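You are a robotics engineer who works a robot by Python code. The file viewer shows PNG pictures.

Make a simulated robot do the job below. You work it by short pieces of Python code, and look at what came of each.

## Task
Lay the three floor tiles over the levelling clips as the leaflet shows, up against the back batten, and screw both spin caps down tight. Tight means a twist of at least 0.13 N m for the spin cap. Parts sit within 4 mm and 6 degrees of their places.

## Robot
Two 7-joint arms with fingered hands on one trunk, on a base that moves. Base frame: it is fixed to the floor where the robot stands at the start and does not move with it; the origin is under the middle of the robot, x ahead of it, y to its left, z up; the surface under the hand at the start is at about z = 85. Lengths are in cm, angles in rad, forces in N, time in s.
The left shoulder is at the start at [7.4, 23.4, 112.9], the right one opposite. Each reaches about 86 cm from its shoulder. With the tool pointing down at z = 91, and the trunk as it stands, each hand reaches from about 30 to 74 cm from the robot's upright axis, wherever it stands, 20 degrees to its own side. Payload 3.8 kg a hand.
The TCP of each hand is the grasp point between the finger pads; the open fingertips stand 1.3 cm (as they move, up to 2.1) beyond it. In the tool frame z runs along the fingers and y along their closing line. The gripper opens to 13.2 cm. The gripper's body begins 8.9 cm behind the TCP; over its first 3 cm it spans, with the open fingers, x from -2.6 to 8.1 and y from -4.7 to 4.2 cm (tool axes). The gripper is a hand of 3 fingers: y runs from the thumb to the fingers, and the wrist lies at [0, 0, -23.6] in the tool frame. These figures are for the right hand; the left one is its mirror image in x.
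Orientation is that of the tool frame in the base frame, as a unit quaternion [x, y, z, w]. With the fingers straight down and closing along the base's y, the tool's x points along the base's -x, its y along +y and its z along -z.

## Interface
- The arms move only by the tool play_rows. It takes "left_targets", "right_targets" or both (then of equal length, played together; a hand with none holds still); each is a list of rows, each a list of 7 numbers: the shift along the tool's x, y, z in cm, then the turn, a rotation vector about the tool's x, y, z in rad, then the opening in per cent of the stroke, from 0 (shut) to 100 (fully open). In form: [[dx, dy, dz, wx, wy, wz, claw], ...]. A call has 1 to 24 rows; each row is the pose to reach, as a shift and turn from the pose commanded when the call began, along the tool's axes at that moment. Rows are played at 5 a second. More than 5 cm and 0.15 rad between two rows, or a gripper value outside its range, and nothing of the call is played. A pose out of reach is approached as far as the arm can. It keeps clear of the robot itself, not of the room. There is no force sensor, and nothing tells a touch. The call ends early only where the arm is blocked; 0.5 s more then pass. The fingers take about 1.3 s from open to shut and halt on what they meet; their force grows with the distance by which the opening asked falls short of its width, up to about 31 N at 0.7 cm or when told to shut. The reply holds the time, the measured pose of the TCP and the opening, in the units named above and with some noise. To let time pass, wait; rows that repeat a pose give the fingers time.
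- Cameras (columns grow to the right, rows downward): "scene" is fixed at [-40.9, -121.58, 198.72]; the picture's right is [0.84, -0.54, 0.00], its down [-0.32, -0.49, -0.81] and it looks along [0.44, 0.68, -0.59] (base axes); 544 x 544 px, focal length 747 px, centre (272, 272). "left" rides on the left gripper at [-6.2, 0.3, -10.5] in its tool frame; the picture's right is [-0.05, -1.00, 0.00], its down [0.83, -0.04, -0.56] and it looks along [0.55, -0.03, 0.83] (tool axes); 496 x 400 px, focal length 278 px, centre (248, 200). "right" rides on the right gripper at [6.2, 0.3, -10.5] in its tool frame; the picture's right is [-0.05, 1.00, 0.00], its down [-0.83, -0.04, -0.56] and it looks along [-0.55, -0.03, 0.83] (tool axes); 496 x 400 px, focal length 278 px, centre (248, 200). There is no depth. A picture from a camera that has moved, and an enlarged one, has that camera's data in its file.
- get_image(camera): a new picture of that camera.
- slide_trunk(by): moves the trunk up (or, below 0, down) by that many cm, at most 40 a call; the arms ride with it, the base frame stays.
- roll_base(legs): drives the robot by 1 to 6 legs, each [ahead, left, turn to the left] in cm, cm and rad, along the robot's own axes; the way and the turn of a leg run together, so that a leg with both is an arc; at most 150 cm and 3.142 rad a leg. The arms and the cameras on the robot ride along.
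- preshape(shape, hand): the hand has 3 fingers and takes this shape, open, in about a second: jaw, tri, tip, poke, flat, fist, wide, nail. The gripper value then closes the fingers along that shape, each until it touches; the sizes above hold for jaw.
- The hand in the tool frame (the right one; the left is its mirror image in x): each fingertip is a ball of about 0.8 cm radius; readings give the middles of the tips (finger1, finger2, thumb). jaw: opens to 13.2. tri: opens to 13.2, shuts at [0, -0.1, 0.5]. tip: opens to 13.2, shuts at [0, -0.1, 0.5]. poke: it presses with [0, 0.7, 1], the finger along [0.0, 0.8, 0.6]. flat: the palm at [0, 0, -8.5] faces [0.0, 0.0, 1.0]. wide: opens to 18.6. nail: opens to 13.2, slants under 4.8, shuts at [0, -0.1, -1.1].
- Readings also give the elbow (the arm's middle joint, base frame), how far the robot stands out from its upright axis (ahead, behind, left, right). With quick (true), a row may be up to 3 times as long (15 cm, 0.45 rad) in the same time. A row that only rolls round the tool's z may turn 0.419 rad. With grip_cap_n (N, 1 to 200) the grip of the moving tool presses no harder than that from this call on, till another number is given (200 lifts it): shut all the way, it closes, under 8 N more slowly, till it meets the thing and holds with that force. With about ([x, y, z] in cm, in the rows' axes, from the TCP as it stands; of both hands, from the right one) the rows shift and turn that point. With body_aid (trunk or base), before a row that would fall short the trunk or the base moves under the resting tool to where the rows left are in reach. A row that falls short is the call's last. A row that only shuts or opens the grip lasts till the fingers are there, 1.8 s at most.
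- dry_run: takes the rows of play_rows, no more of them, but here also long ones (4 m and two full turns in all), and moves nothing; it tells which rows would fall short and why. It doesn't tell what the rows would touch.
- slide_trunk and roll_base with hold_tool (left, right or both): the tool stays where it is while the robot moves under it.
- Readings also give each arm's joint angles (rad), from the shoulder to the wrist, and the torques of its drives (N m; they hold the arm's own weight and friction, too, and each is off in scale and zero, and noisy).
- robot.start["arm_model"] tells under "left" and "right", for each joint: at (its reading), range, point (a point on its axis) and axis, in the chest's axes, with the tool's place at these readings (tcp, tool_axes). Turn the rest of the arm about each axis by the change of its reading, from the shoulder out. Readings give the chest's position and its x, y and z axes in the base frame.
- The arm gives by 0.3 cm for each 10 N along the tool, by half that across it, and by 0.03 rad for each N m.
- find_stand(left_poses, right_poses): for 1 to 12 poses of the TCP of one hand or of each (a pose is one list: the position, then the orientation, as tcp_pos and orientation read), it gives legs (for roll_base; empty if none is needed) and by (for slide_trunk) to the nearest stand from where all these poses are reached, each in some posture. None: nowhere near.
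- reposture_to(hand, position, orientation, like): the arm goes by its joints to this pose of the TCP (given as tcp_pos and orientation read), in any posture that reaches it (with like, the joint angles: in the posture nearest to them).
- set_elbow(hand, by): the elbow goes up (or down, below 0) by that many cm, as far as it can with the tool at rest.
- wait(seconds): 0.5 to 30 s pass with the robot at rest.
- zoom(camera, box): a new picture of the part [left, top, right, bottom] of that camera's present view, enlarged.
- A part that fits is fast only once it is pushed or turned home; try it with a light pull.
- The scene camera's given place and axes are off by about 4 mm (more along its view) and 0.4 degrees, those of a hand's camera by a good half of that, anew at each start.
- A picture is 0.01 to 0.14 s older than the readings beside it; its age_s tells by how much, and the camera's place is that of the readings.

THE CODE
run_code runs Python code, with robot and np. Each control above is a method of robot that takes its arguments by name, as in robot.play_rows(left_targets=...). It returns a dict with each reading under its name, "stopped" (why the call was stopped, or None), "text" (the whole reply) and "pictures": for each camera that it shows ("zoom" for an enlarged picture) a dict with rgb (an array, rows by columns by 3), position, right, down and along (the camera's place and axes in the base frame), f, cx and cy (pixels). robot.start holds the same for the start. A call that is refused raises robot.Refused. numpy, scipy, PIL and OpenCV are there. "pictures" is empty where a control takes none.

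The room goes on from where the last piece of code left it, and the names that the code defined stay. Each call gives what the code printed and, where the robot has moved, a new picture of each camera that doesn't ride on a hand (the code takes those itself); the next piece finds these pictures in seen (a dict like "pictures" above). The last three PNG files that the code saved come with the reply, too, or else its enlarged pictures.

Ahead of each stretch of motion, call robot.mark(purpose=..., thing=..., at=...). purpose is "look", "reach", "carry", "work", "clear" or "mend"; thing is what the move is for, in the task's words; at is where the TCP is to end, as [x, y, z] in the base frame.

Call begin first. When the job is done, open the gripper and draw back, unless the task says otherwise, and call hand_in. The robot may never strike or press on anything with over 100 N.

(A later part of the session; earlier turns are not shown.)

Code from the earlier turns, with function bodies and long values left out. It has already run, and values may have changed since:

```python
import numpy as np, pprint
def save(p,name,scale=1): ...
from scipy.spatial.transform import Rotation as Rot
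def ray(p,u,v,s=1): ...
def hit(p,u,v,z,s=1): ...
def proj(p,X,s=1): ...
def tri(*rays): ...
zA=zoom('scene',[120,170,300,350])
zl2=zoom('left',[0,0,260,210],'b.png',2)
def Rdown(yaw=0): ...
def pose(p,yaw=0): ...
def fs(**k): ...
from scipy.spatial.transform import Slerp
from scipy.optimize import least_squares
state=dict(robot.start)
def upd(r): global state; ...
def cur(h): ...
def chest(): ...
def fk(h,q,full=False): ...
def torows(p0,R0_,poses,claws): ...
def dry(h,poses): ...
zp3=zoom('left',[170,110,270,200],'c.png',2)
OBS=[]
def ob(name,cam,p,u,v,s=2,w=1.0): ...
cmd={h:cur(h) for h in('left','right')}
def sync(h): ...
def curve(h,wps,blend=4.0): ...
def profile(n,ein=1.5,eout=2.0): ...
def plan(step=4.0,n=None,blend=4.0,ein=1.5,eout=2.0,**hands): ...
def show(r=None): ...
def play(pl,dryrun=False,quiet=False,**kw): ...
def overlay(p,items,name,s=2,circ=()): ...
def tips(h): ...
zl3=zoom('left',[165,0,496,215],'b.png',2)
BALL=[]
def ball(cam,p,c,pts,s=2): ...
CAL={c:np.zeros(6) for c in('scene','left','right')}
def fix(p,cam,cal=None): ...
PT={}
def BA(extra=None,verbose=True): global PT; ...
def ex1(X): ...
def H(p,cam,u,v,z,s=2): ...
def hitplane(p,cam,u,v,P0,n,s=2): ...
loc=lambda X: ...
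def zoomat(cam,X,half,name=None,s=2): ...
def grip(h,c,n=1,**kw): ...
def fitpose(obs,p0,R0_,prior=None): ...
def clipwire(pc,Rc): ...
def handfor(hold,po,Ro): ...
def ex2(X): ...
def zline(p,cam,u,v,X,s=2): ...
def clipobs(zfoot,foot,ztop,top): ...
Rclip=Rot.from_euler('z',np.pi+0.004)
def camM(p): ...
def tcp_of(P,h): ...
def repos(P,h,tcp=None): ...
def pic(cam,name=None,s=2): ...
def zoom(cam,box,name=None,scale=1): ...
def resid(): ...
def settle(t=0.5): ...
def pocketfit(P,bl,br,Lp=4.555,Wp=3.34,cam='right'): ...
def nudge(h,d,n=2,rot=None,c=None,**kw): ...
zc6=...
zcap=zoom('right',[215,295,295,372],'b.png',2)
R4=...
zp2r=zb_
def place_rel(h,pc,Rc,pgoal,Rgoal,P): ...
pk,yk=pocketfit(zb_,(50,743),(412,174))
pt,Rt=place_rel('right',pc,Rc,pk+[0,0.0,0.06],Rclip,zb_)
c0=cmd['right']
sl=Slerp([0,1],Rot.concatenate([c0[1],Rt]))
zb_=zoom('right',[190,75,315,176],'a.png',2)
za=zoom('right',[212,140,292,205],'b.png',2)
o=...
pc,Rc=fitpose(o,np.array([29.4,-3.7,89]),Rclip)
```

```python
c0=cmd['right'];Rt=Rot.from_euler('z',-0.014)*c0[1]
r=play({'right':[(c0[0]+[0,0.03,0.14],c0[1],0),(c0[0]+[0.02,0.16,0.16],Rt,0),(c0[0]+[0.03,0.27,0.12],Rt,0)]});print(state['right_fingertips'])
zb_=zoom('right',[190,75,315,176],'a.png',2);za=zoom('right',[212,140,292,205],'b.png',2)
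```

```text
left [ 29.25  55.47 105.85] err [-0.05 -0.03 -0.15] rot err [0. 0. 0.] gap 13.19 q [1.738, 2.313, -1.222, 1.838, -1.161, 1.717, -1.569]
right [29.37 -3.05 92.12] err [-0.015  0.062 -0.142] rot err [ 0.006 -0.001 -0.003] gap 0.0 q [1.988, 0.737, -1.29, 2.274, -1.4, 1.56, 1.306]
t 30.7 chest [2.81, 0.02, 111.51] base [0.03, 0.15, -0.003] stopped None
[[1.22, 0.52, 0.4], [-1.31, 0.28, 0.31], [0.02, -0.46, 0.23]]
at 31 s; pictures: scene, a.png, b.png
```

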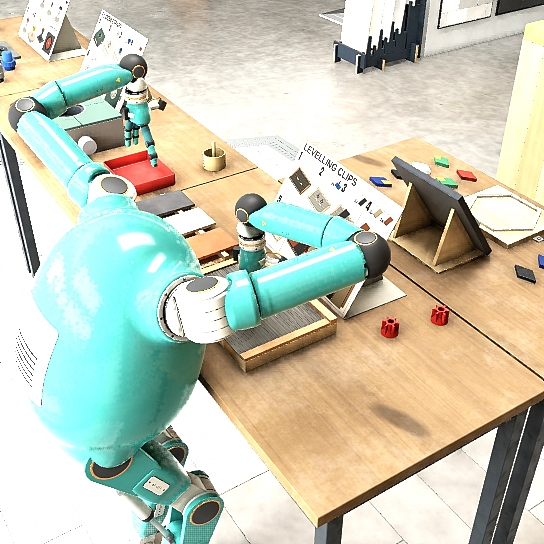

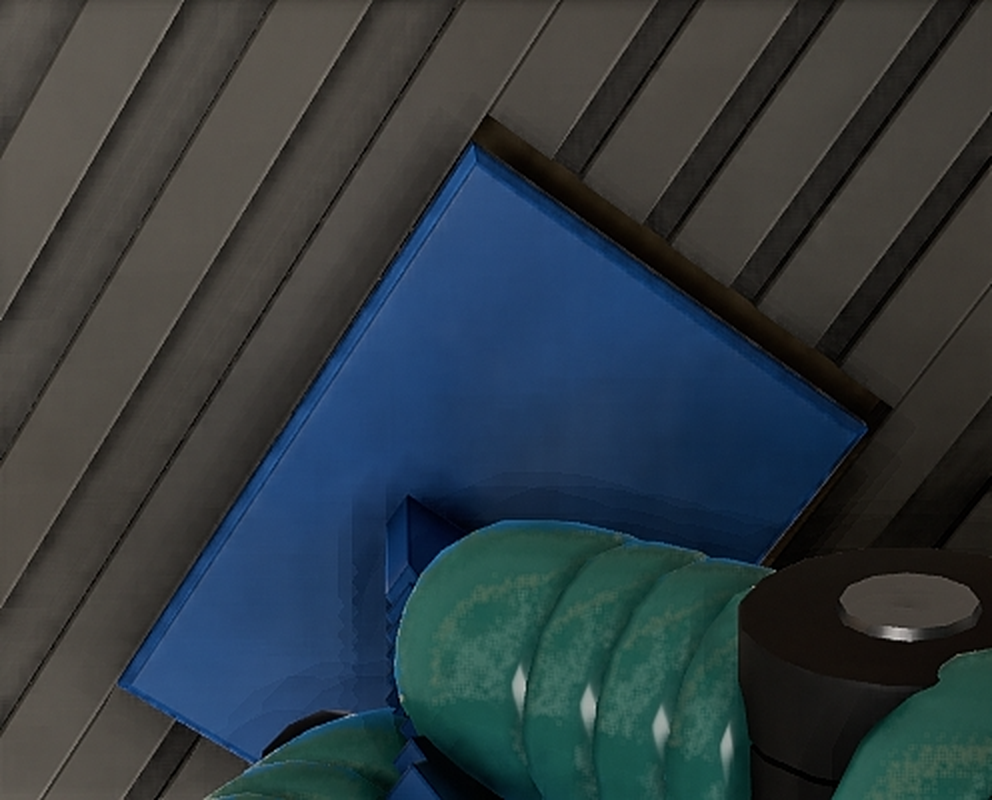

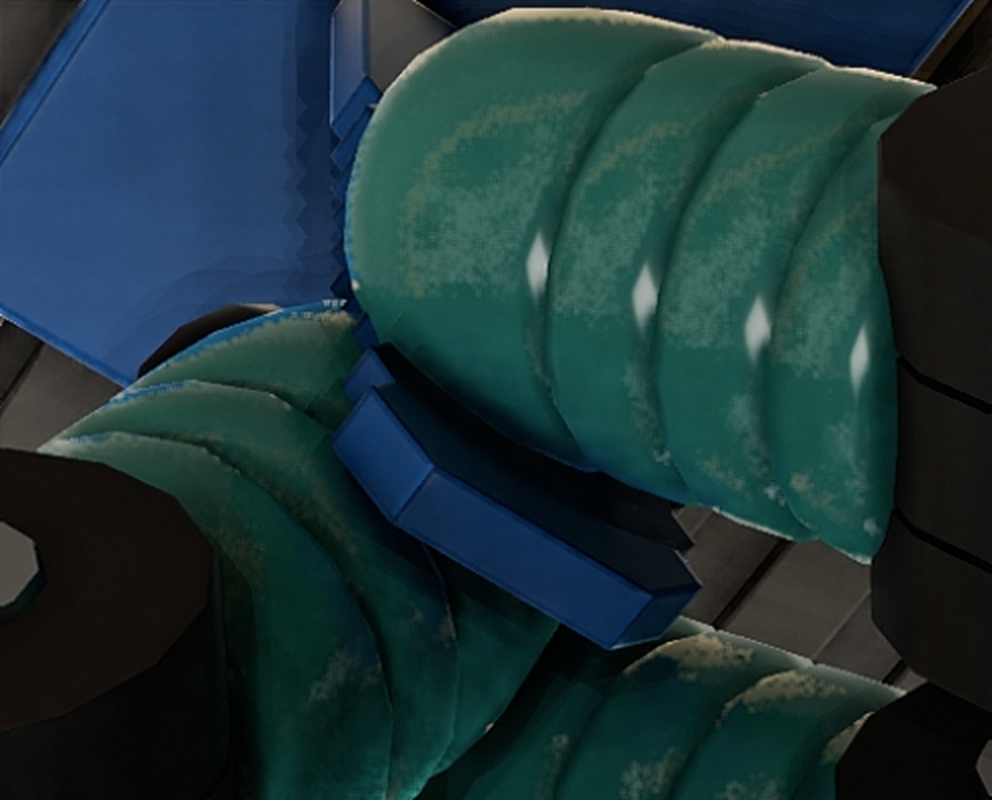

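```python
o=clipobs(zb_,dict(mm=(118,685),mp=(473,140),pp=(868,428),b_mp=(408,495),b_mm=(386,524)),za,dict(t_mm=(392,527),t_mp=(434,466),t_pm=(611,651),t_pp=(652,591),c_mm=(330,449),c_mp=(372,388),c_pp=(701,585),c_pm=(659,643)))
pc,Rc=fitpose(o,np.array([29.4,-3.7,89]),Rclip);print(pc,Rc.as_euler('zyx',degrees=True))
for z_ in (88.4,88.5,88.6):
    print(z_,[H(zb_,'right',*q,z_)[:2] for q in[(560,0),(487,112),(110,697),(992,283),(892,408)]])
print(pc+Rc.apply([[-1.6,-2.2,0],[-1.6,2.2,0],[1.6,2.2,0],[1.6,-2.2,0]]))
print(state['right_joint torques'])
zq2=zoom('right',[183,147,233,187],'b.png',2)
```

```text
fit rms 0.010470374643204758
[29.53  -3.583 88.604] [-179.779    0.762   -1.899]
88.4 [array([31.123, -6.724]), array([31.122, -5.938]), array([31.091, -1.17 ]), array([27.727, -6.951]), array([27.736, -5.937])]
88.5 [array([31.138, -6.729]), array([31.137, -5.949]), array([31.106, -1.213]), array([27.766, -6.955]), array([27.775, -5.947])]
88.6 [array([31.154, -6.734]), array([31.153, -5.959]), array([31.122, -1.256]), array([27.804, -6.958]), array([27.813, -5.958])]
[[31.121 -1.378 88.51 ]
 [31.138 -5.776 88.656]
 [27.939 -5.787 88.698]
 [27.922 -1.389 88.553]]
[12.46, 2.66, 5.34, -1.52, -0.15, -0.11, 0.12]
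at 31 s; pictures: b.png
```

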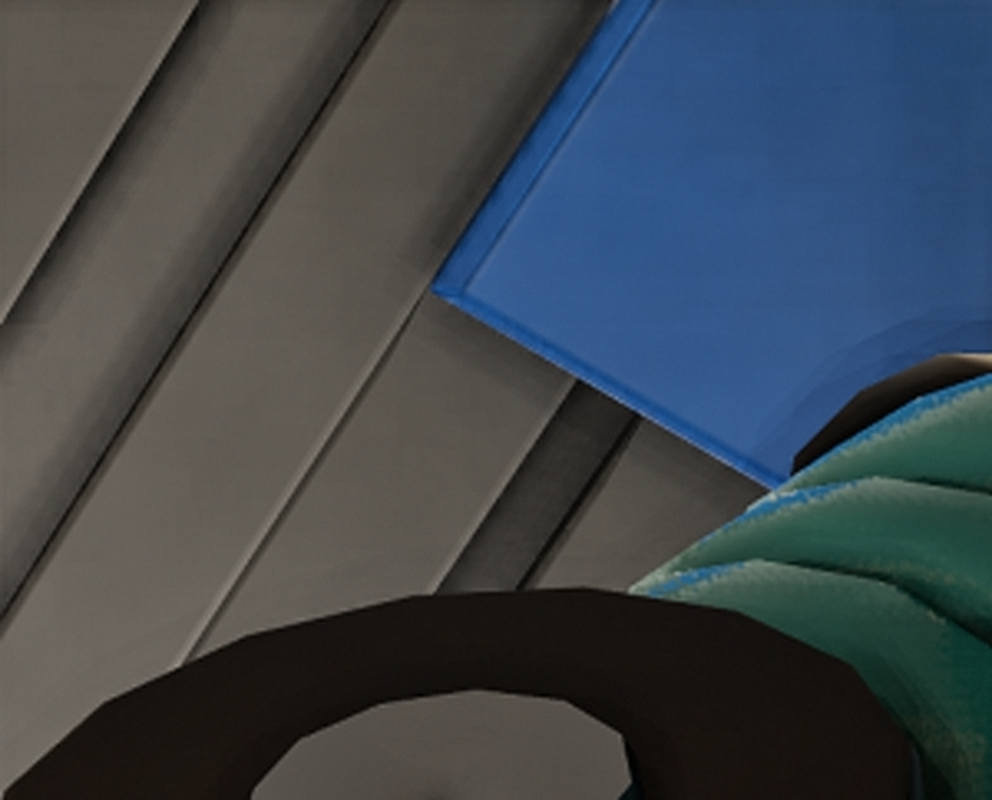

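```python
c0=cmd['right']
r=play({'right':[(c0[0]+[-0.04,-0.08,-0.05],c0[1],0),(c0[0]+[-0.04,-0.09,-0.2],c0[1],0),(c0[0]+[-0.04,-0.09,-0.36],c0[1],0)]});print(state['right_fingertips'])
zb_=zoom('right',[190,75,315,176],'a.png',2);za=zoom('right',[212,140,292,205],'b.png',2)
```

```text
left [ 29.24  55.46 105.86] err [-0.06 -0.04 -0.14] rot err [0. 0. 0.] gap 13.19 q [1.738, 2.313, -1.222, 1.838, -1.161, 1.717, -1.569]
right [29.31 -3.13 91.82] err [-0.035  0.072 -0.082] rot err [ 0.007  0.001 -0.001] gap 0.0 q [1.983, 0.737, -1.295, 2.278, -1.41, 1.557, 1.307]
t 31.6 chest [2.8, 0.01, 111.51] base [0.03, 0.15, -0.003] stopped None
[[1.22, 0.52, 0.4], [-1.31, 0.28, 0.31], [0.02, -0.46, 0.23]]
at 32 s; pictures: scene, a.png, b.png
```

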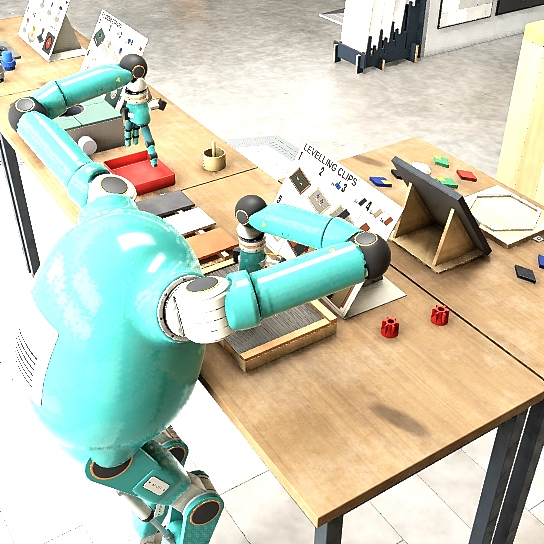

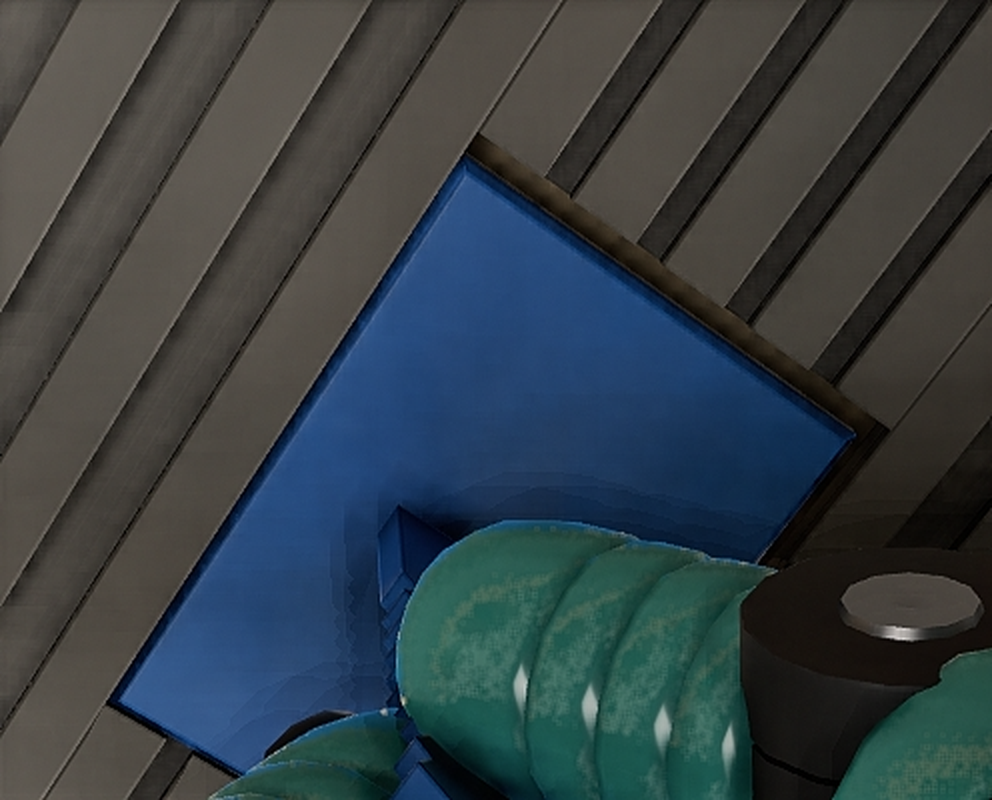

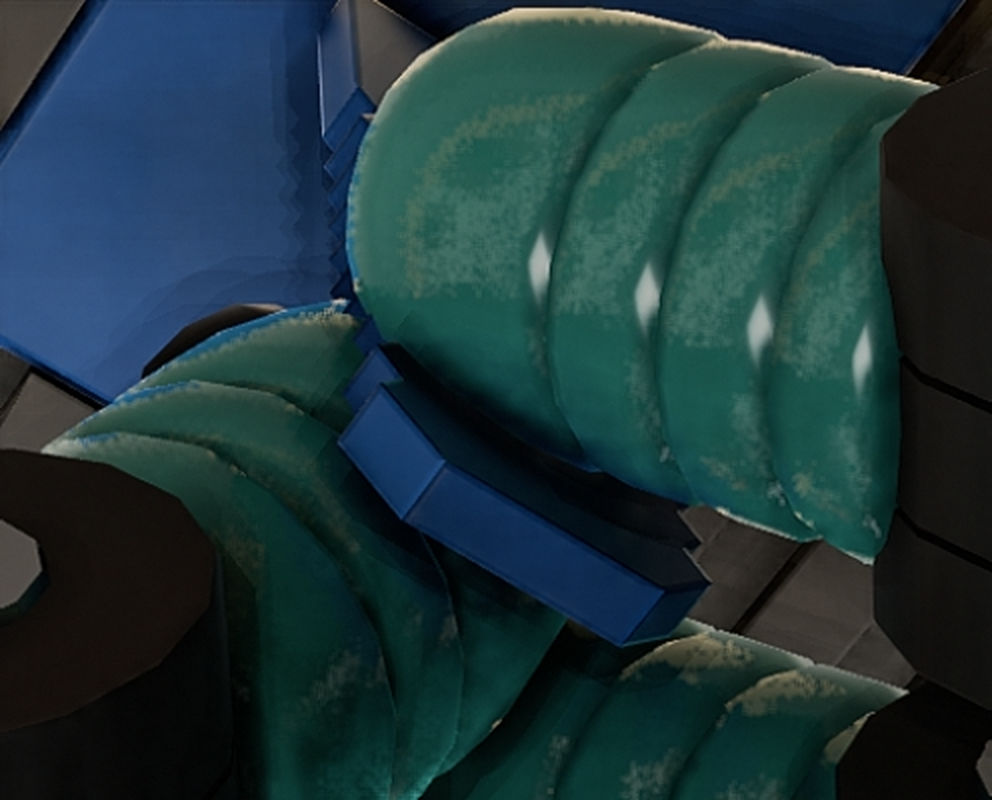

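```python
zd1=zoom('left',[185,165,245,215],'a.png',2);zd2=zoom('left',[260,172,320,222],'b.png',2)
for z_ in (87.7,87.8,87.9):
    print(z_,'red',H(zl2,'left',485,690,z_),H(zp3,'left',266,653,z_),'beige',H(zl3,'left',416,597,z_),H(zl3,'left',656,604,z_),'dark',H(zl3,'left',91,577,z_),H(zl3,'left',335,593,z_))
    print('   back',H(zA,'scene',545,311,z_,1.8),H(zA,'scene',648,402,z_,1.8),H(zA,'scene',429,203,z_,1.8),H(zA,'scene',522,287,z_,1.8),H(zA,'scene',328,108,z_,1.8),H(zA,'scene',406,185,z_,1.8))
```

```text
87.7 red [16.618 35.055 87.7  ] [16.76  24.925 87.7  ] beige [16.563 47.607 87.7  ] [16.772 37.66  87.7  ] dark [16.796 60.968 87.7  ] [16.573 50.962 87.7  ]
   back [41.897 35.939 87.7  ] [42.059 25.767 87.7  ] [41.971 48.773 87.7  ] [42.034 38.622 87.7  ] [42.09  60.966 87.7  ] [41.817 51.126 87.7  ]
87.8 red [16.678 35.007 87.8  ] [16.82  24.905 87.8  ] beige [16.628 47.634 87.8  ] [16.837 37.721 87.8  ] dark [16.86  60.948 87.8  ] [16.638 50.977 87.8  ]
   back [41.823 35.798 87.8  ] [41.985 25.635 87.8  ] [41.897 48.621 87.8  ] [41.96  38.479 87.8  ] [42.016 60.802 87.8  ] [41.743 50.971 87.8  ]
87.9 red [16.739 34.959 87.9  ] [16.881 24.885 87.9  ] beige [16.694 47.661 87.9  ] [16.901 37.782 87.9  ] dark [16.925 60.928 87.9  ] [16.704 50.992 87.9  ]
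   back [41.749 35.656 87.9  ] [41.91  25.503 87.9  ] [41.822 48.468 87.9  ] [41.885 38.335 87.9  ] [41.941 60.638 87.9  ] [41.669 50.816 87.9  ]
at 32 s; pictures: a.png, b.png
```

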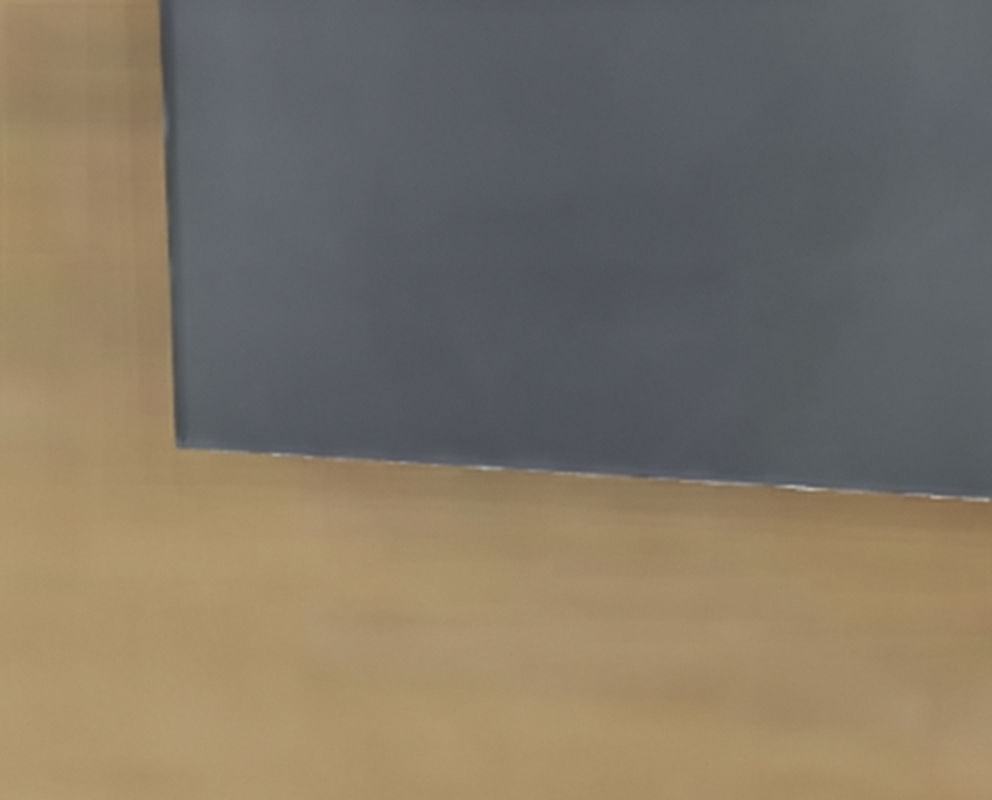

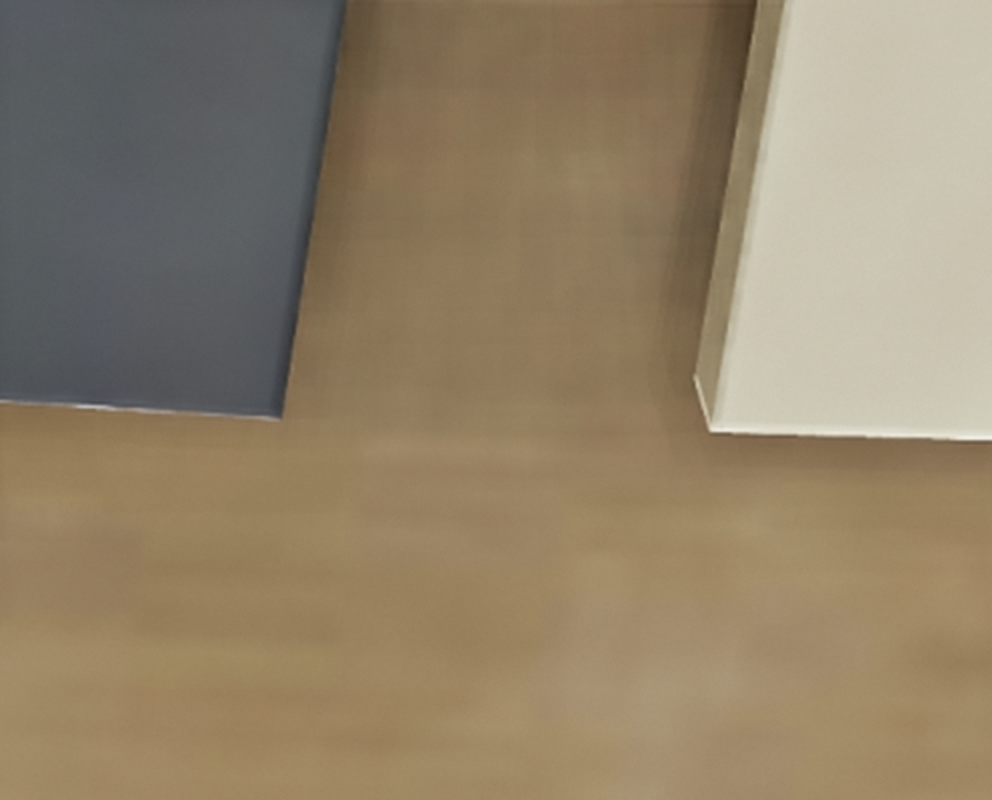

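```python
robot.mark(purpose='carry',thing='levelling clip',at=[29.3,-3.35,91.9])
c0=cmd['right']
r=play({'right':[(c0[0]+[-0.01,-0.08,0.07],c0[1],0),(c0[0]+[-0.03,-0.19,0.06],c0[1],0)]},quiet=True)
zb_=zoom('right',[190,75,315,176],'a.png',2)
robot.mark(purpose='clear',thing='levelling clip',at=[29.3,-3.35,98])
r=grip('right',25)
zb6=zoom('right',[175,75,325,196],'b.png',2)
```

```text
left [ 29.25  55.48 105.85] err [-0.05 -0.02 -0.15] rot err [0. 0. 0.] gap 13.19 q [1.738, 2.313, -1.222, 1.838, -1.161, 1.717, -1.569]
right [29.48 -3.29 91.87] err [ 0.165  0.102 -0.092] rot err [0.007 0.001 0.001] gap 3.19 q [1.979, 0.742, -1.295, 2.281, -1.412, 1.557, 1.306]
t 33.7 chest [2.81, 0.03, 111.51] base [0.03, 0.15, -0.003] stopped None
[[1.22, 2.46, 0.49], [-1.16, 2.4, 0.57], [-0.01, -2.64, 0.36]]
at 34 s; pictures: scene, a.png, b.png
```

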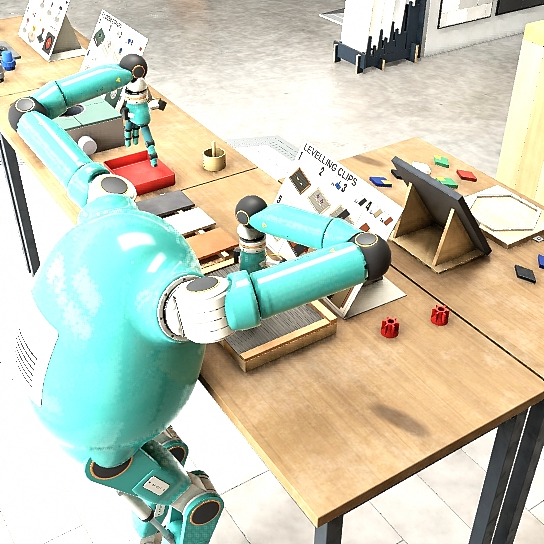

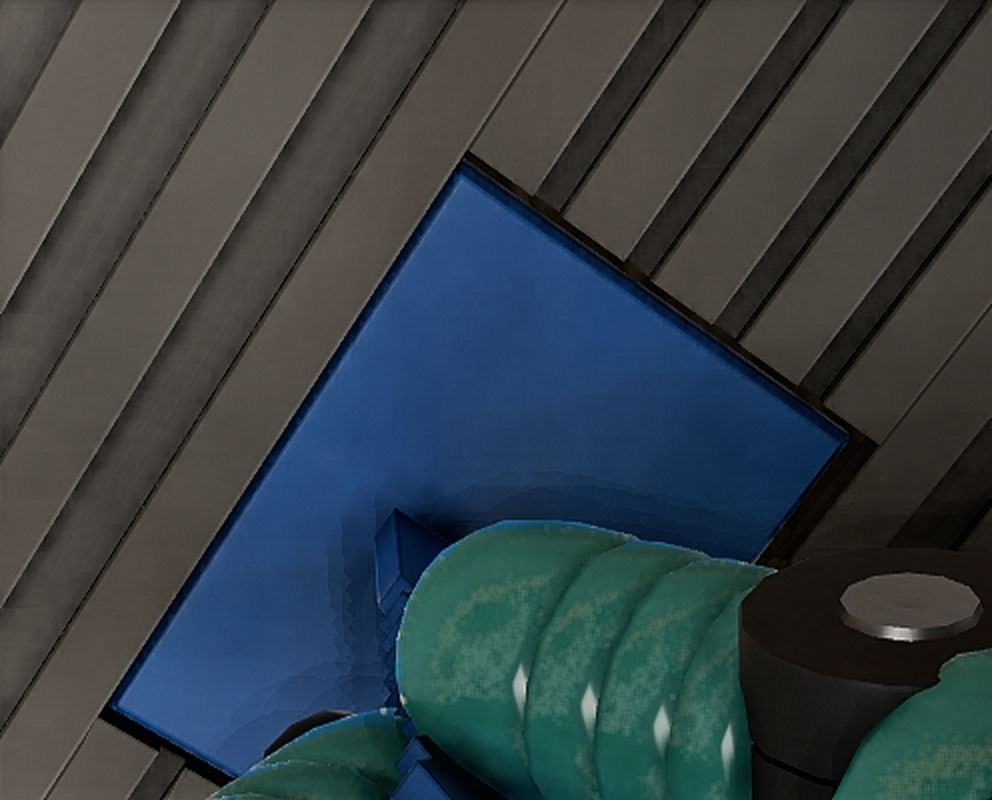

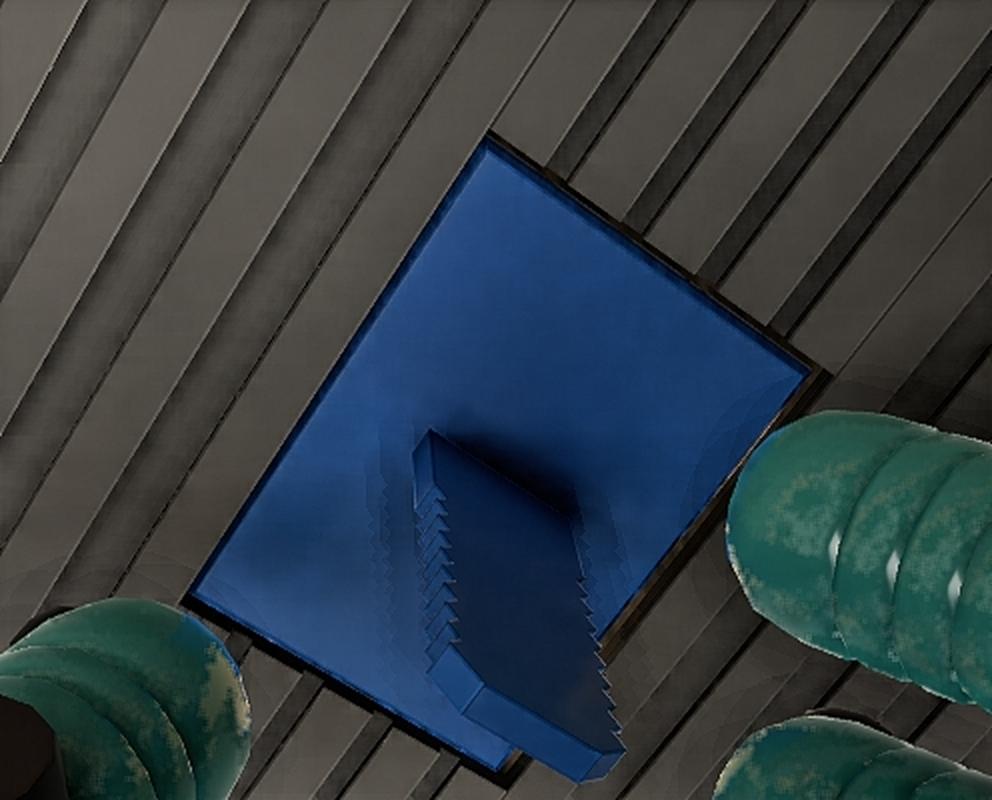

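```python
c0=cmd['right']
pl=plan(step=4.2,right=[(c0[0]+[0,0,7.5],c0[1],25),((42,-48,100),Rdown(np.pi*0.95),45)])
r=play(pl,dryrun=True)
if r['text'].startswith('every'):
    robot.mark(purpose='clear',thing='levelling clip',at=[42,-48,100])
    r=play(pl)
    zsA=zoom('scene',[215,255,305,345],'a.png',1.6)
    robot.mark(purpose='reach',thing='dark floor tile',at=[32.8,56,88])
    r=upd(robot.roll_base(legs=[[-22,0,0]],hold_tool='left'));print(r['text'])
    L2=pic('left','l.png')
    zsB=zoom('scene',[190,235,340,385],'b.png',1.8)
```

```text
15 rows; every row is in reach
right fingertips at the last pose, as now bent (base frame): [[42.7, -50.5, 99.4], [40.3, -50.1, 99.3], [42.3, -45.4, 99.5]]
left [ 29.24  55.49 105.84] err [-0.06 -0.01 -0.16] rot err [0. 0. 0.] gap 13.19 q [1.731, 2.311, -1.223, 1.84, -1.161, 1.712, -1.571]
right [ 41.7  -47.88 100.02] err [-0.3   0.12  0.02] rot err [ 0.002  0.002 -0.001] gap 5.83 q [1.48, 1.902, -0.993, 1.772, -1.26, 1.611, -1.107]
t 37.2 chest [2.74, -0.04, 111.78] base [0.03, 0.15, -0.003] stopped None
time: 42.0
left_tcp_pos: [28.81, 55.51, 105.87]
left_orientation: [0.001, 1.0, -0.001, 0.0]
left_finger_gap: 13.19
left_shape: jaw
left_fingertips: [[-1.16, 7.4, 0.41], [1.18, 7.36, 0.54], [0.02, -7.53, 0.41]]
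left_joint angles: [1.792, 1.548, -1.068, 1.03, -1.513, 1.892, -1.635]
left_joint torques: [15.44, 6.49, 3.95, -1.13, -0.12, -0.09, 0.12]
left_elbow: [1.55, 50.74, 119.72]
right_tcp_pos: [19.39, -47.82, 99.96]
right_orientation: [0.997, -0.08, -0.001, -0.001]
right_finger_gap: 5.83
right_shape: tip
right_fingertips: [[1.18, 3.7, 0.49], [-1.2, 3.67, 0.55], [-0.04, -3.79, 0.37]]
right_joint angles: [1.48, 1.902, -0.991, 1.773, -1.262, 1.611, -1.103]
right_joint torques: [6.19, 7.86, 5.96, -2.04, -0.15, -0.19, 0.13]
right_elbow: [-9.66, -54.27, 121.34]
trunk travel left (down, up): [-41.5, 6.6]
robot x, y, heading: [-22.39, 0.08, -0.007]
stands out: [59.9, 28.0, 63.8, 61.1]
chest position: [-19.72, 0.04, 111.76]
chest axes: [[0.9299, -0.0014, -0.3678], [0.0015, 1.0, 0.0], [0.3678, -0.0006, 0.9299]]
at 42 s; pictures: scene, a.png, l.png, b.png
```

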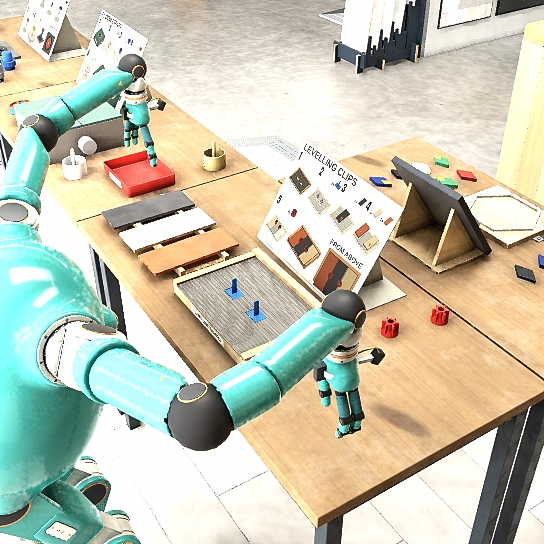

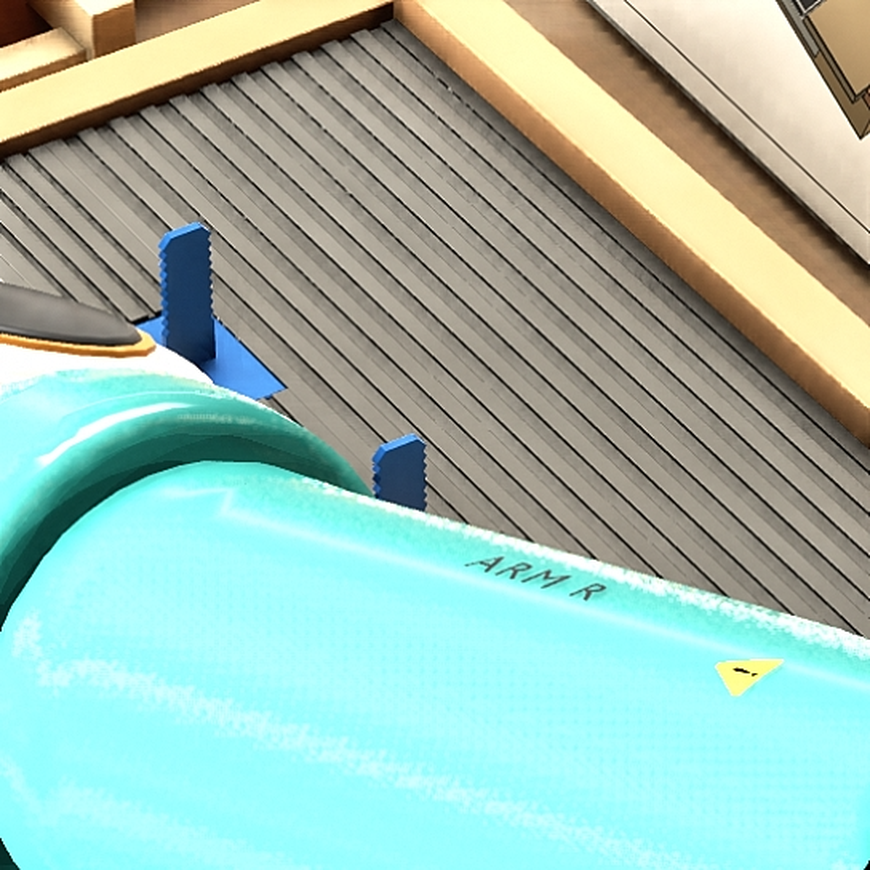

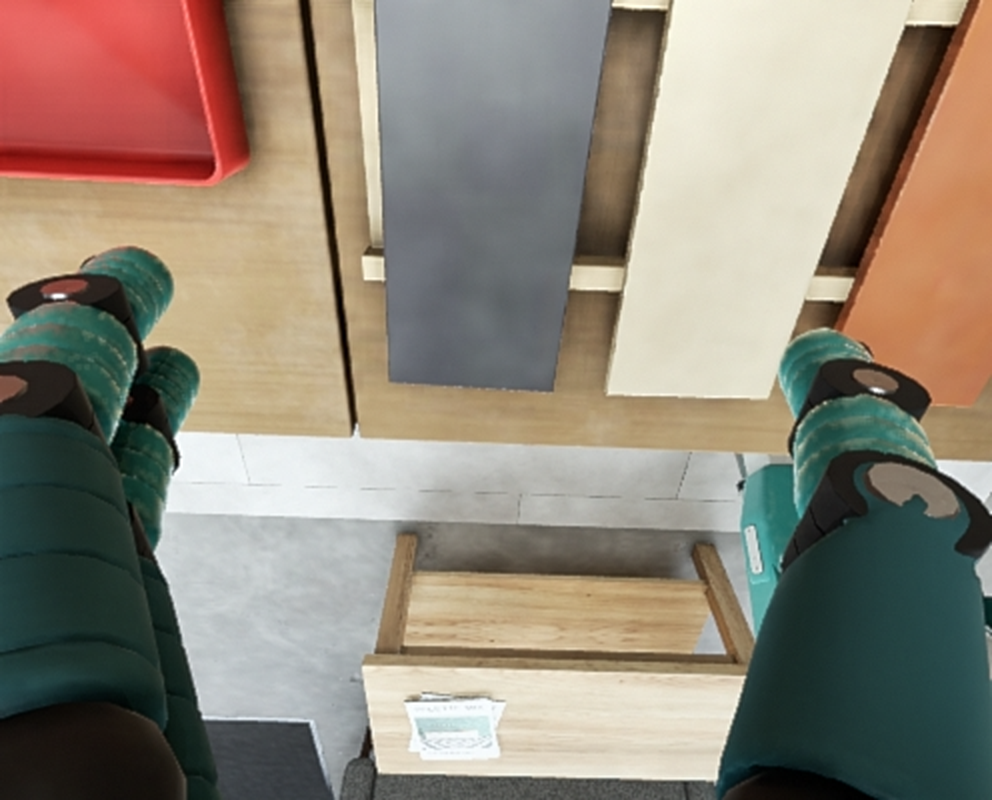

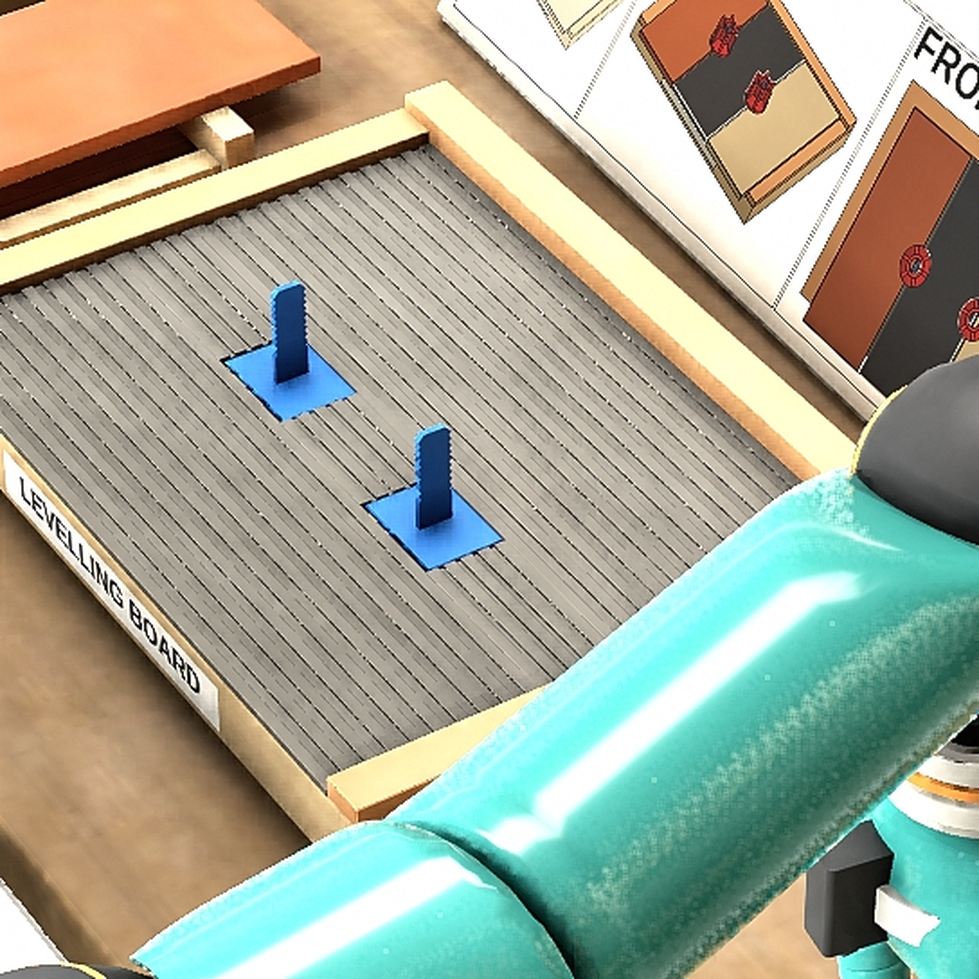

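```python
sync('left');sync('right')
zsC=zoom('scene',[215,268,275,328],'a.png',1.8)
zsD=zoom('scene',[95,180,255,300],'b.png',1.8)
zl5=zoom('left',[165,0,496,215],'c.png',2)
```

```text
at 42 s; pictures: a.png, b.png, c.png
```

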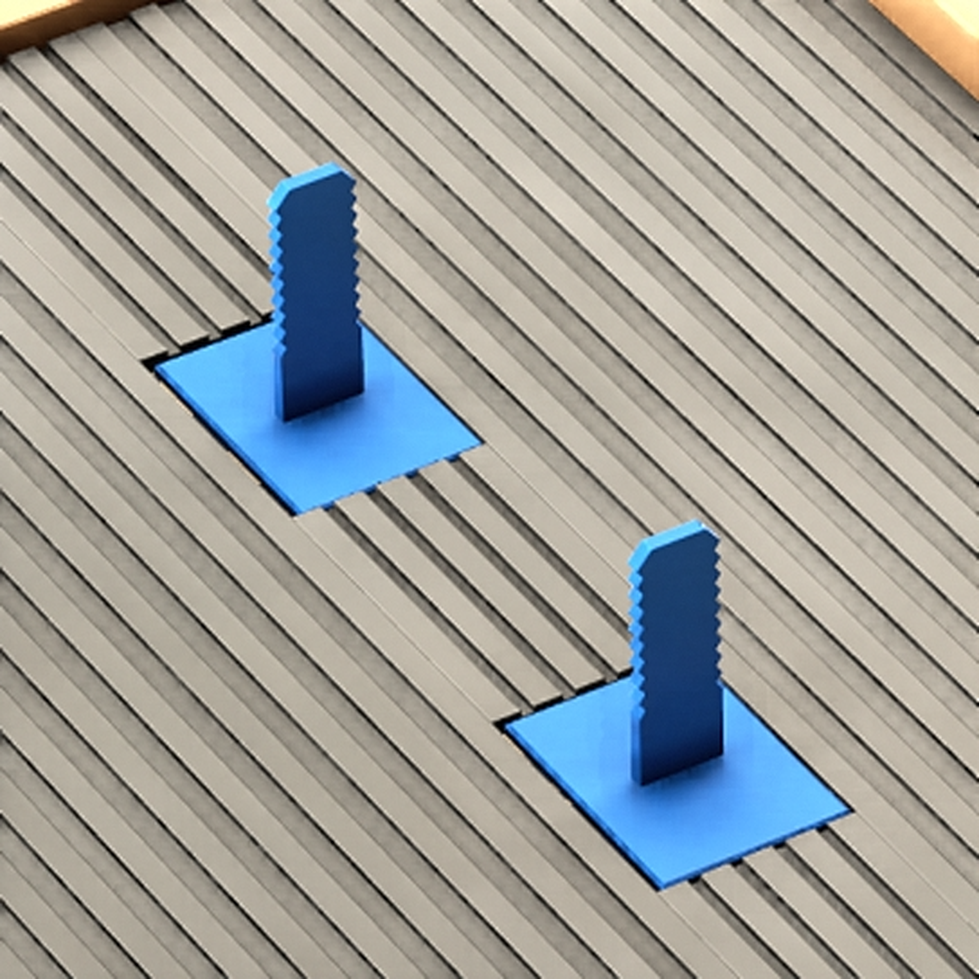

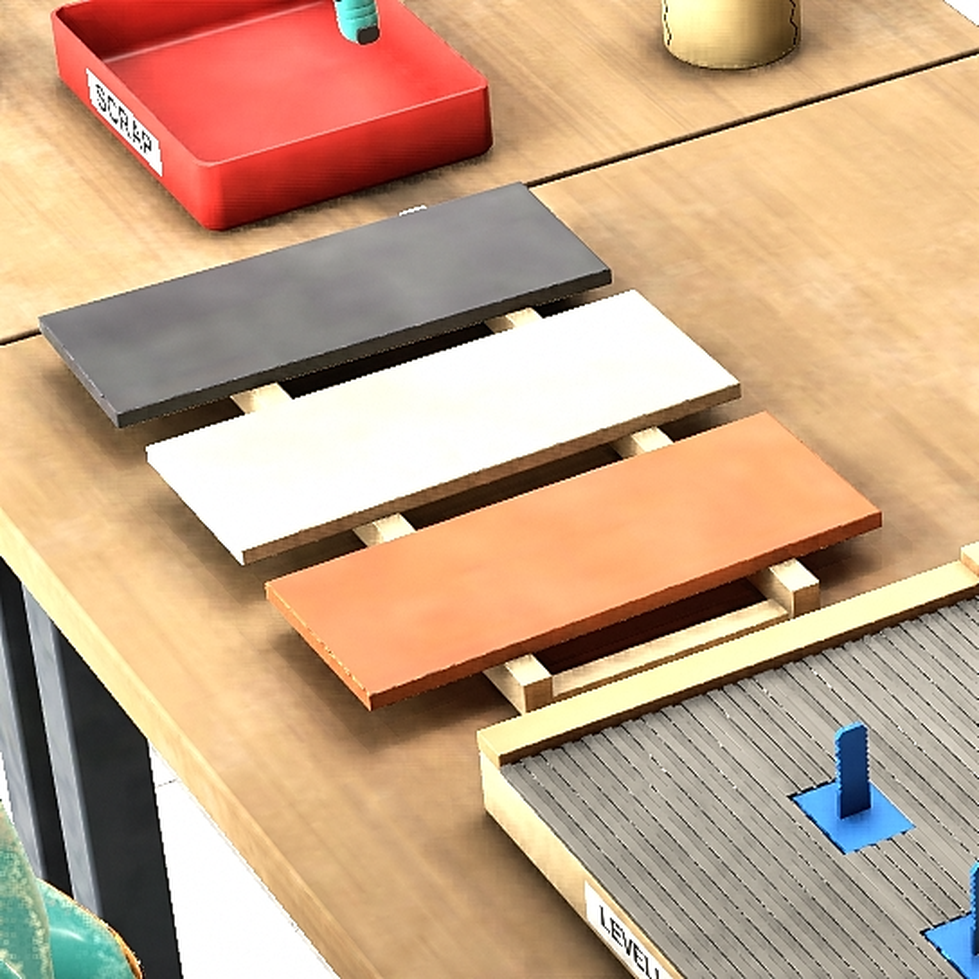

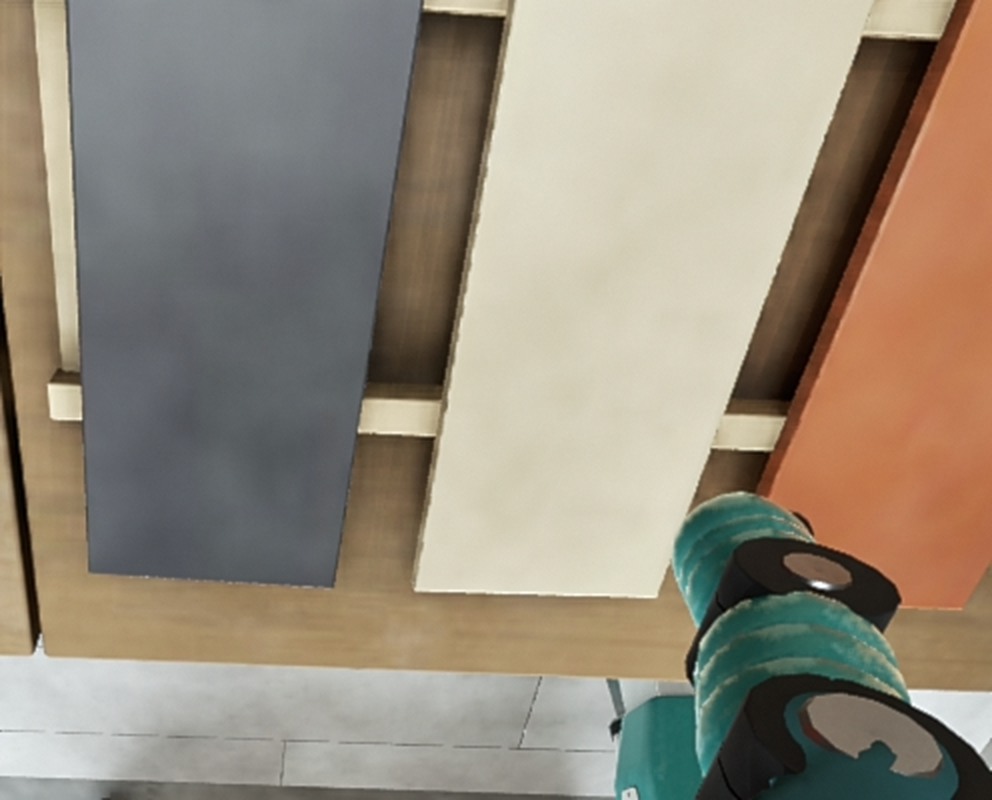

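```python
for n,q in dict(p1_fl=(139,361),p1_fr=(295,517),p1_br=(485,443),p2_fl=(492,723),p2_fr=(660,891),p2_br=(854,811),s1_top=(310,176),s2_top=(673,533)).items(): ob(n,'scene',zsC,*q,s=1.8)
for n,q in dict(dark_fl=(38,317),dark_fr=(117,414),dark_bl=(522,182),dark_br=(611,269),beige_fl=(146,449),beige_fr=(243,552),beige_bl=(633,290),beige_br=(741,383),red_fl=(265,585),red_fr=(370,697),red_bl=(764,411),red_br=(881,512),railF_fr=(526,686),railF_br=(553,677),railB_fr=(794,591),railB_br=(819,582),batL_fo=(477,732),batL_fi=(500,753)).items(): ob(n,'scene',zsD,*q,s=1.8)
ob('dark_fl','left',zd1,177,448);ob('dark_fr','left',zd2,281,419);ob('beige_fl','left',zd2,710,432);ob('red_fl','left',zl2,485,690)
for n,q in dict(dark_fl=(89,571),dark_fr=(334,587),beige_fl=(416,590),beige_fr=(657,598),red_fr=(962,608)).items(): ob(n,'left',zl5,*q)
for n,q in dict(p2_bl=(82,596),p2_br=(467,86),p2_fr=(819,389)).items(): ob(n,'right',zp2r,*q)
ob('batR_fi','right',R4,988,219,w=0.3);ob('batL_fi','right',R4,395,740,w=0.3);ob('batL_fo','right',R4,381,758,w=0.3)
for n,q in dict(B_pp=(178,482),B_pm=(476,28),B_mm=(793,271),B_mp=(484,679),B_top=(519,555)).items(): ob(n,'right',zc6,*q)
ob('cap1','right',zcap,521,583)
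from scipy.sparse import lil_matrix
def key(p,cam): return None if cam=='scene' else (cam,)+tuple(np.round(p['tcp']/0.5).astype(int)) 
def BA2(extra,verbose=True):
    global PT,POFF
    names=list(dict.fromkeys(o['name'] for o in OBS));cams=['scene','left','right']
    keys=[]
    def kidx(o):
        if o['cam']=='scene': return -1
        for i,(c,t) in enumerate(keys):
            if c==o['cam'] and np.linalg.norm(t-o['p']['tcp'])<0.1: return i
        keys.append((o['cam'],o['p']['tcp']));return len(keys)-1
    ki=np.array([kidx(o) for o in OBS]);nk=len(keys)
    X0=[PT[n] if n in PT else (tri(*[ray(fix(o['p'],o['cam']),o['u'],o['v']) for o in OBS if o['name']==n])[0] if len({(o['cam'],k) for o,k in zip(OBS,ki) if o['name']==n})>1 else [H(o['p'],o['cam'],o['u'],o['v'],88,1) for o in OBS if o['name']==n][0]) for n in names]
    def pack(L):
        return (np.array([camM(o['p']).as_matrix() for o in L]),np.array([o['p']['position'] for o in L]),np.array([cams.index(o['cam']) for o in L]),np.array([[(o['u']-o['p']['cx'])/o['p']['f'],(o['v']-o['p']['cy'])/o['p']['f']] for o in L]))
    M,C,ci,uv=pack(OBS);Mb,Cb,cb,uvb=pack(BALL);Bc=np.array([o['c'] for o in BALL]);ni=np.array([names.index(o['name']) for o in OBS]);f=np.array([o['p']['f'] for o in OBS]);w=np.array([o['w'] for o in OBS])
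    def res(x):
        cal=x[:18].reshape(3,6);rb=x[18];po=np.r_[x[19:19+6*nk].reshape(-1,6),np.zeros((1,6))];X=x[19+6*nk:].reshape(-1,3)
        Rc_=Rot.from_rotvec(cal[:,3:]).as_matrix();Rp=Rot.from_rotvec(po[:,3:]).as_matrix()
        M2=Rp[ki]@M@Rc_[ci];C2=C+np.einsum('nij,nj->ni',M,cal[ci,:3])+po[ki,:3]
        Y=np.einsum('nji,nj->ni',M2,X[ni]-C2);D=Y[:,2:]
        r=[((Y[:,:2]/D-uv)*D/np.hypot(0.012,D/f[:,None]*0.6)*w[:,None]).ravel()]
        d=np.einsum('nij,nj->ni',Mb@Rc_[cb],np.c_[uvb,np.ones(len(uvb))]);d/=np.linalg.norm(d,axis=1)[:,None];ob_=Cb+np.einsum('nij,nj->ni',Mb,cal[cb,:3])
        r.append((np.linalg.norm(np.cross(Bc-ob_,d),axis=1)-rb)/0.13)
        k=np.array([1,0.6,0.6])[:,None];r.append((cal/(np.array([0.4,0.4,0.6,0.007,0.007,0.007])*k)).ravel());r.append([(rb-0.78)/0.03])
        r.append((po[:-1]/np.array([0.1,0.1,0.1,0.002,0.002,0.002])).ravel())
        r.append(extra(dict(zip(names,X))))
        return np.concatenate(r)
    s=least_squares(res,np.r_[CAL['scene'],CAL['left'],CAL['right'],0.78,np.zeros(6*nk),np.ravel(X0)],loss='soft_l1',x_scale='jac')
    for i,c in enumerate(cams): CAL[c]=s.x[6*i:6*i+6]
    PT=dict(zip(names,s.x[19+6*nk:].reshape(-1,3)));POFF=[(k,o) for k,o in zip(keys,s.x[19:19+6*nk].reshape(-1,6))]
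    if verbose:
        print('rms',np.sqrt(np.mean(s.fun**2)),'max',np.abs(s.fun).max(),'ball r',s.x[18])
        for c in cams: print(c,CAL[c][:3],np.degrees(CAL[c][3:]))
        for k,o in POFF: print(k,o[:3],np.degrees(o[3:]))
        print('; '.join(f'{n} {np.round(PT[n],2)}' for n in names))
def same(X,ns,sg,ax=2):
    z=np.array([X[n][ax] for n in ns if n in X]);return list((z-z.mean())/sg)
def ex3(X):
    dist=lambda a,b,L,sg:(np.linalg.norm(X[a]-X[b])-L)/sg
    r=same(X,[n for n in X if n[:2] in('A_','B_') and n[2:]!='top'],0.03)+same(X,['cap1','cap2'],0.02)+same(X,['A_top','B_top'],0.02)+same(X,[n for n in X if n[:3] in('p1_','p2_')],0.02)
    r+=same(X,[n for n in X if n[:4] in('batL','batR')],0.02)+same(X,[n for n in X if n[:4]=='rail'],0.02)+same(X,['batB_or','batB_ir'],0.02)+same(X,[n for n in X if n.split('_')[0] in('dark','beige','red')],0.02)
    for t in('dark','beige','red'):
        r+=[dist(t+'_fl',t+'_fr',10,0.03),dist(t+'_bl',t+'_br',10,0.05),dist(t+'_fl',t+'_bl',25,0.1),dist(t+'_fr',t+'_br',25,0.1)]
    for c in'AB': r+=[dist(c+'_mm',c+'_mp',4.4,0.02),dist(c+'_pm',c+'_pp',4.4,0.02)]
    r+=[(X['s1_top'][2]-X['p1_br'][2]-4.23)/0.03,(X['s2_top'][2]-X['p2_br'][2]-4.23)/0.03,(X['A_mm'][2]-85.08)/0.3,(X['red_fr'][2]-X['railF_fr'][2]-0.8)/0.04]
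    return np.array(r)
BA2(ex3)
```

```text
rms 0.5766670576782549 max 2.110649890012295 ball r 0.777375373708934
scene [ 0.174 -0.355  0.407] [ 0.388 -0.305 -0.197]
left [0.239 0.171 0.226] [-0.045 -0.11  -0.13 ]
right [-0.086 -0.007 -0.229] [0.09  0.079 0.013]
('left', array([ 32.66,  17.8 , 113.68])) [-0.048  0.019 -0.119] [0.127 0.007 0.044]
('right', array([ 41.31, -42.13,  95.8 ])) [-0.031  0.033  0.079] [-0.039 -0.031  0.008]
('right', array([ 48.4  , -15.065, 111.355])) [ 0.001 -0.007 -0.028] [0.008 0.058 0.01 ]
('left', array([ 29.25 ,  55.475, 105.84 ])) [-0.027  0.016  0.017] [ 0.026  0.025 -0.113]
('right', array([ 41.38, -41.42,  88.38])) [ 0.002  0.05  -0.05 ] [0.001 0.029 0.046]
('right', array([29.41,  6.73, 93.98])) [-0.078  0.06   0.013] [-0.076  0.03  -0.105]
('right', array([29.32,  7.13, 91.98])) [ 0.033 -0.119 -0.136] [-0.042 -0.015 -0.013]
('left', array([ 28.81,  55.51, 105.87])) [ 0.088 -0.009  0.058] [-0.051 -0.023  0.066]
('right', array([29.15, -3.02, 93.32])) [ 0.02  -0.019  0.05 ] [0.026 0.023 0.01 ]
('right', array([ 65.86, -36.  ,  91.86])) [ 0.022 -0.075  0.015] [0.015 0.021 0.025]
p1_bl [31.04  8.83 88.5 ]; p1_br [31.07  4.28 88.5 ]; p1_fr [27.74  4.25 88.5 ]; p1_fl [27.7   8.79 88.5 ]; p2_bl [31.12 -1.44 88.5 ]; p2_br [31.13 -5.99 88.5 ]; p2_fr [27.8  -6.02 88.5 ]; p2_fl [27.77 -1.49 88.49]; batL_fo [18.88 18.64 89.08]; batL_fi [18.92 16.71 89.1 ]; red_fr [16.91 24.96 87.74]; railF_fr [23.16 23.29 86.94]; railF_br [24.51 23.3  86.94]; A_mm [ 39.27 -43.48  85.3 ]; A_mp [ 39.82 -39.1   85.27]; A_pp [ 43.   -39.5   85.34]; A_pm [ 42.46 -43.87  85.31]; A_top [ 41.11 -41.48  89.7 ]; B_mm [ 64.56 -38.85  85.3 ]; B_mp [ 64.52 -34.45  85.31]; B_pp [ 67.76 -34.42  85.36]; B_pm [ 67.82 -38.82  85.34]; B_top [ 66.19 -36.63  89.66]; cap1 [ 54.58 -22.5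   88.55]; cap2 [ 67.49 -25.35  88.56]; batB_or [ 43.95 -15.94  89.66]; batB_ir [ 42.   -15.97  89.67]; batR_fo [ 19.13 -16.    89.09]; batR_fi [ 19.04 -14.11  89.09]; railB_br [37.44 23.36 86.95]; railB_fr [36.11 23.38 86.95]; leaf_base [ 67.28 -13.74  85.29]; beige_fr [16.81 37.8  87.74]; s1_top [29.44  6.43 92.73]; s2_top [29.5  -3.76 92.73]; dark_fl [16.79 61.11 87.74]; dark_fr [16.57 51.12 87.74]; dark_bl [41.82 60.64 87.74]; dark_br [41.57 50.66 87.74]; beige_fl [16.61 47.8  87.73]; beige_bl [41.57 48.39 87.74]; beige_br [41.86 38.39 87.74]; red_fl [16.67 34.96 87.73]; red_bl [41.6  35.67 87.74]; red_br [41.89 25.67 87.74]
at 42 s; pictures: none, as the robot has not moved
```

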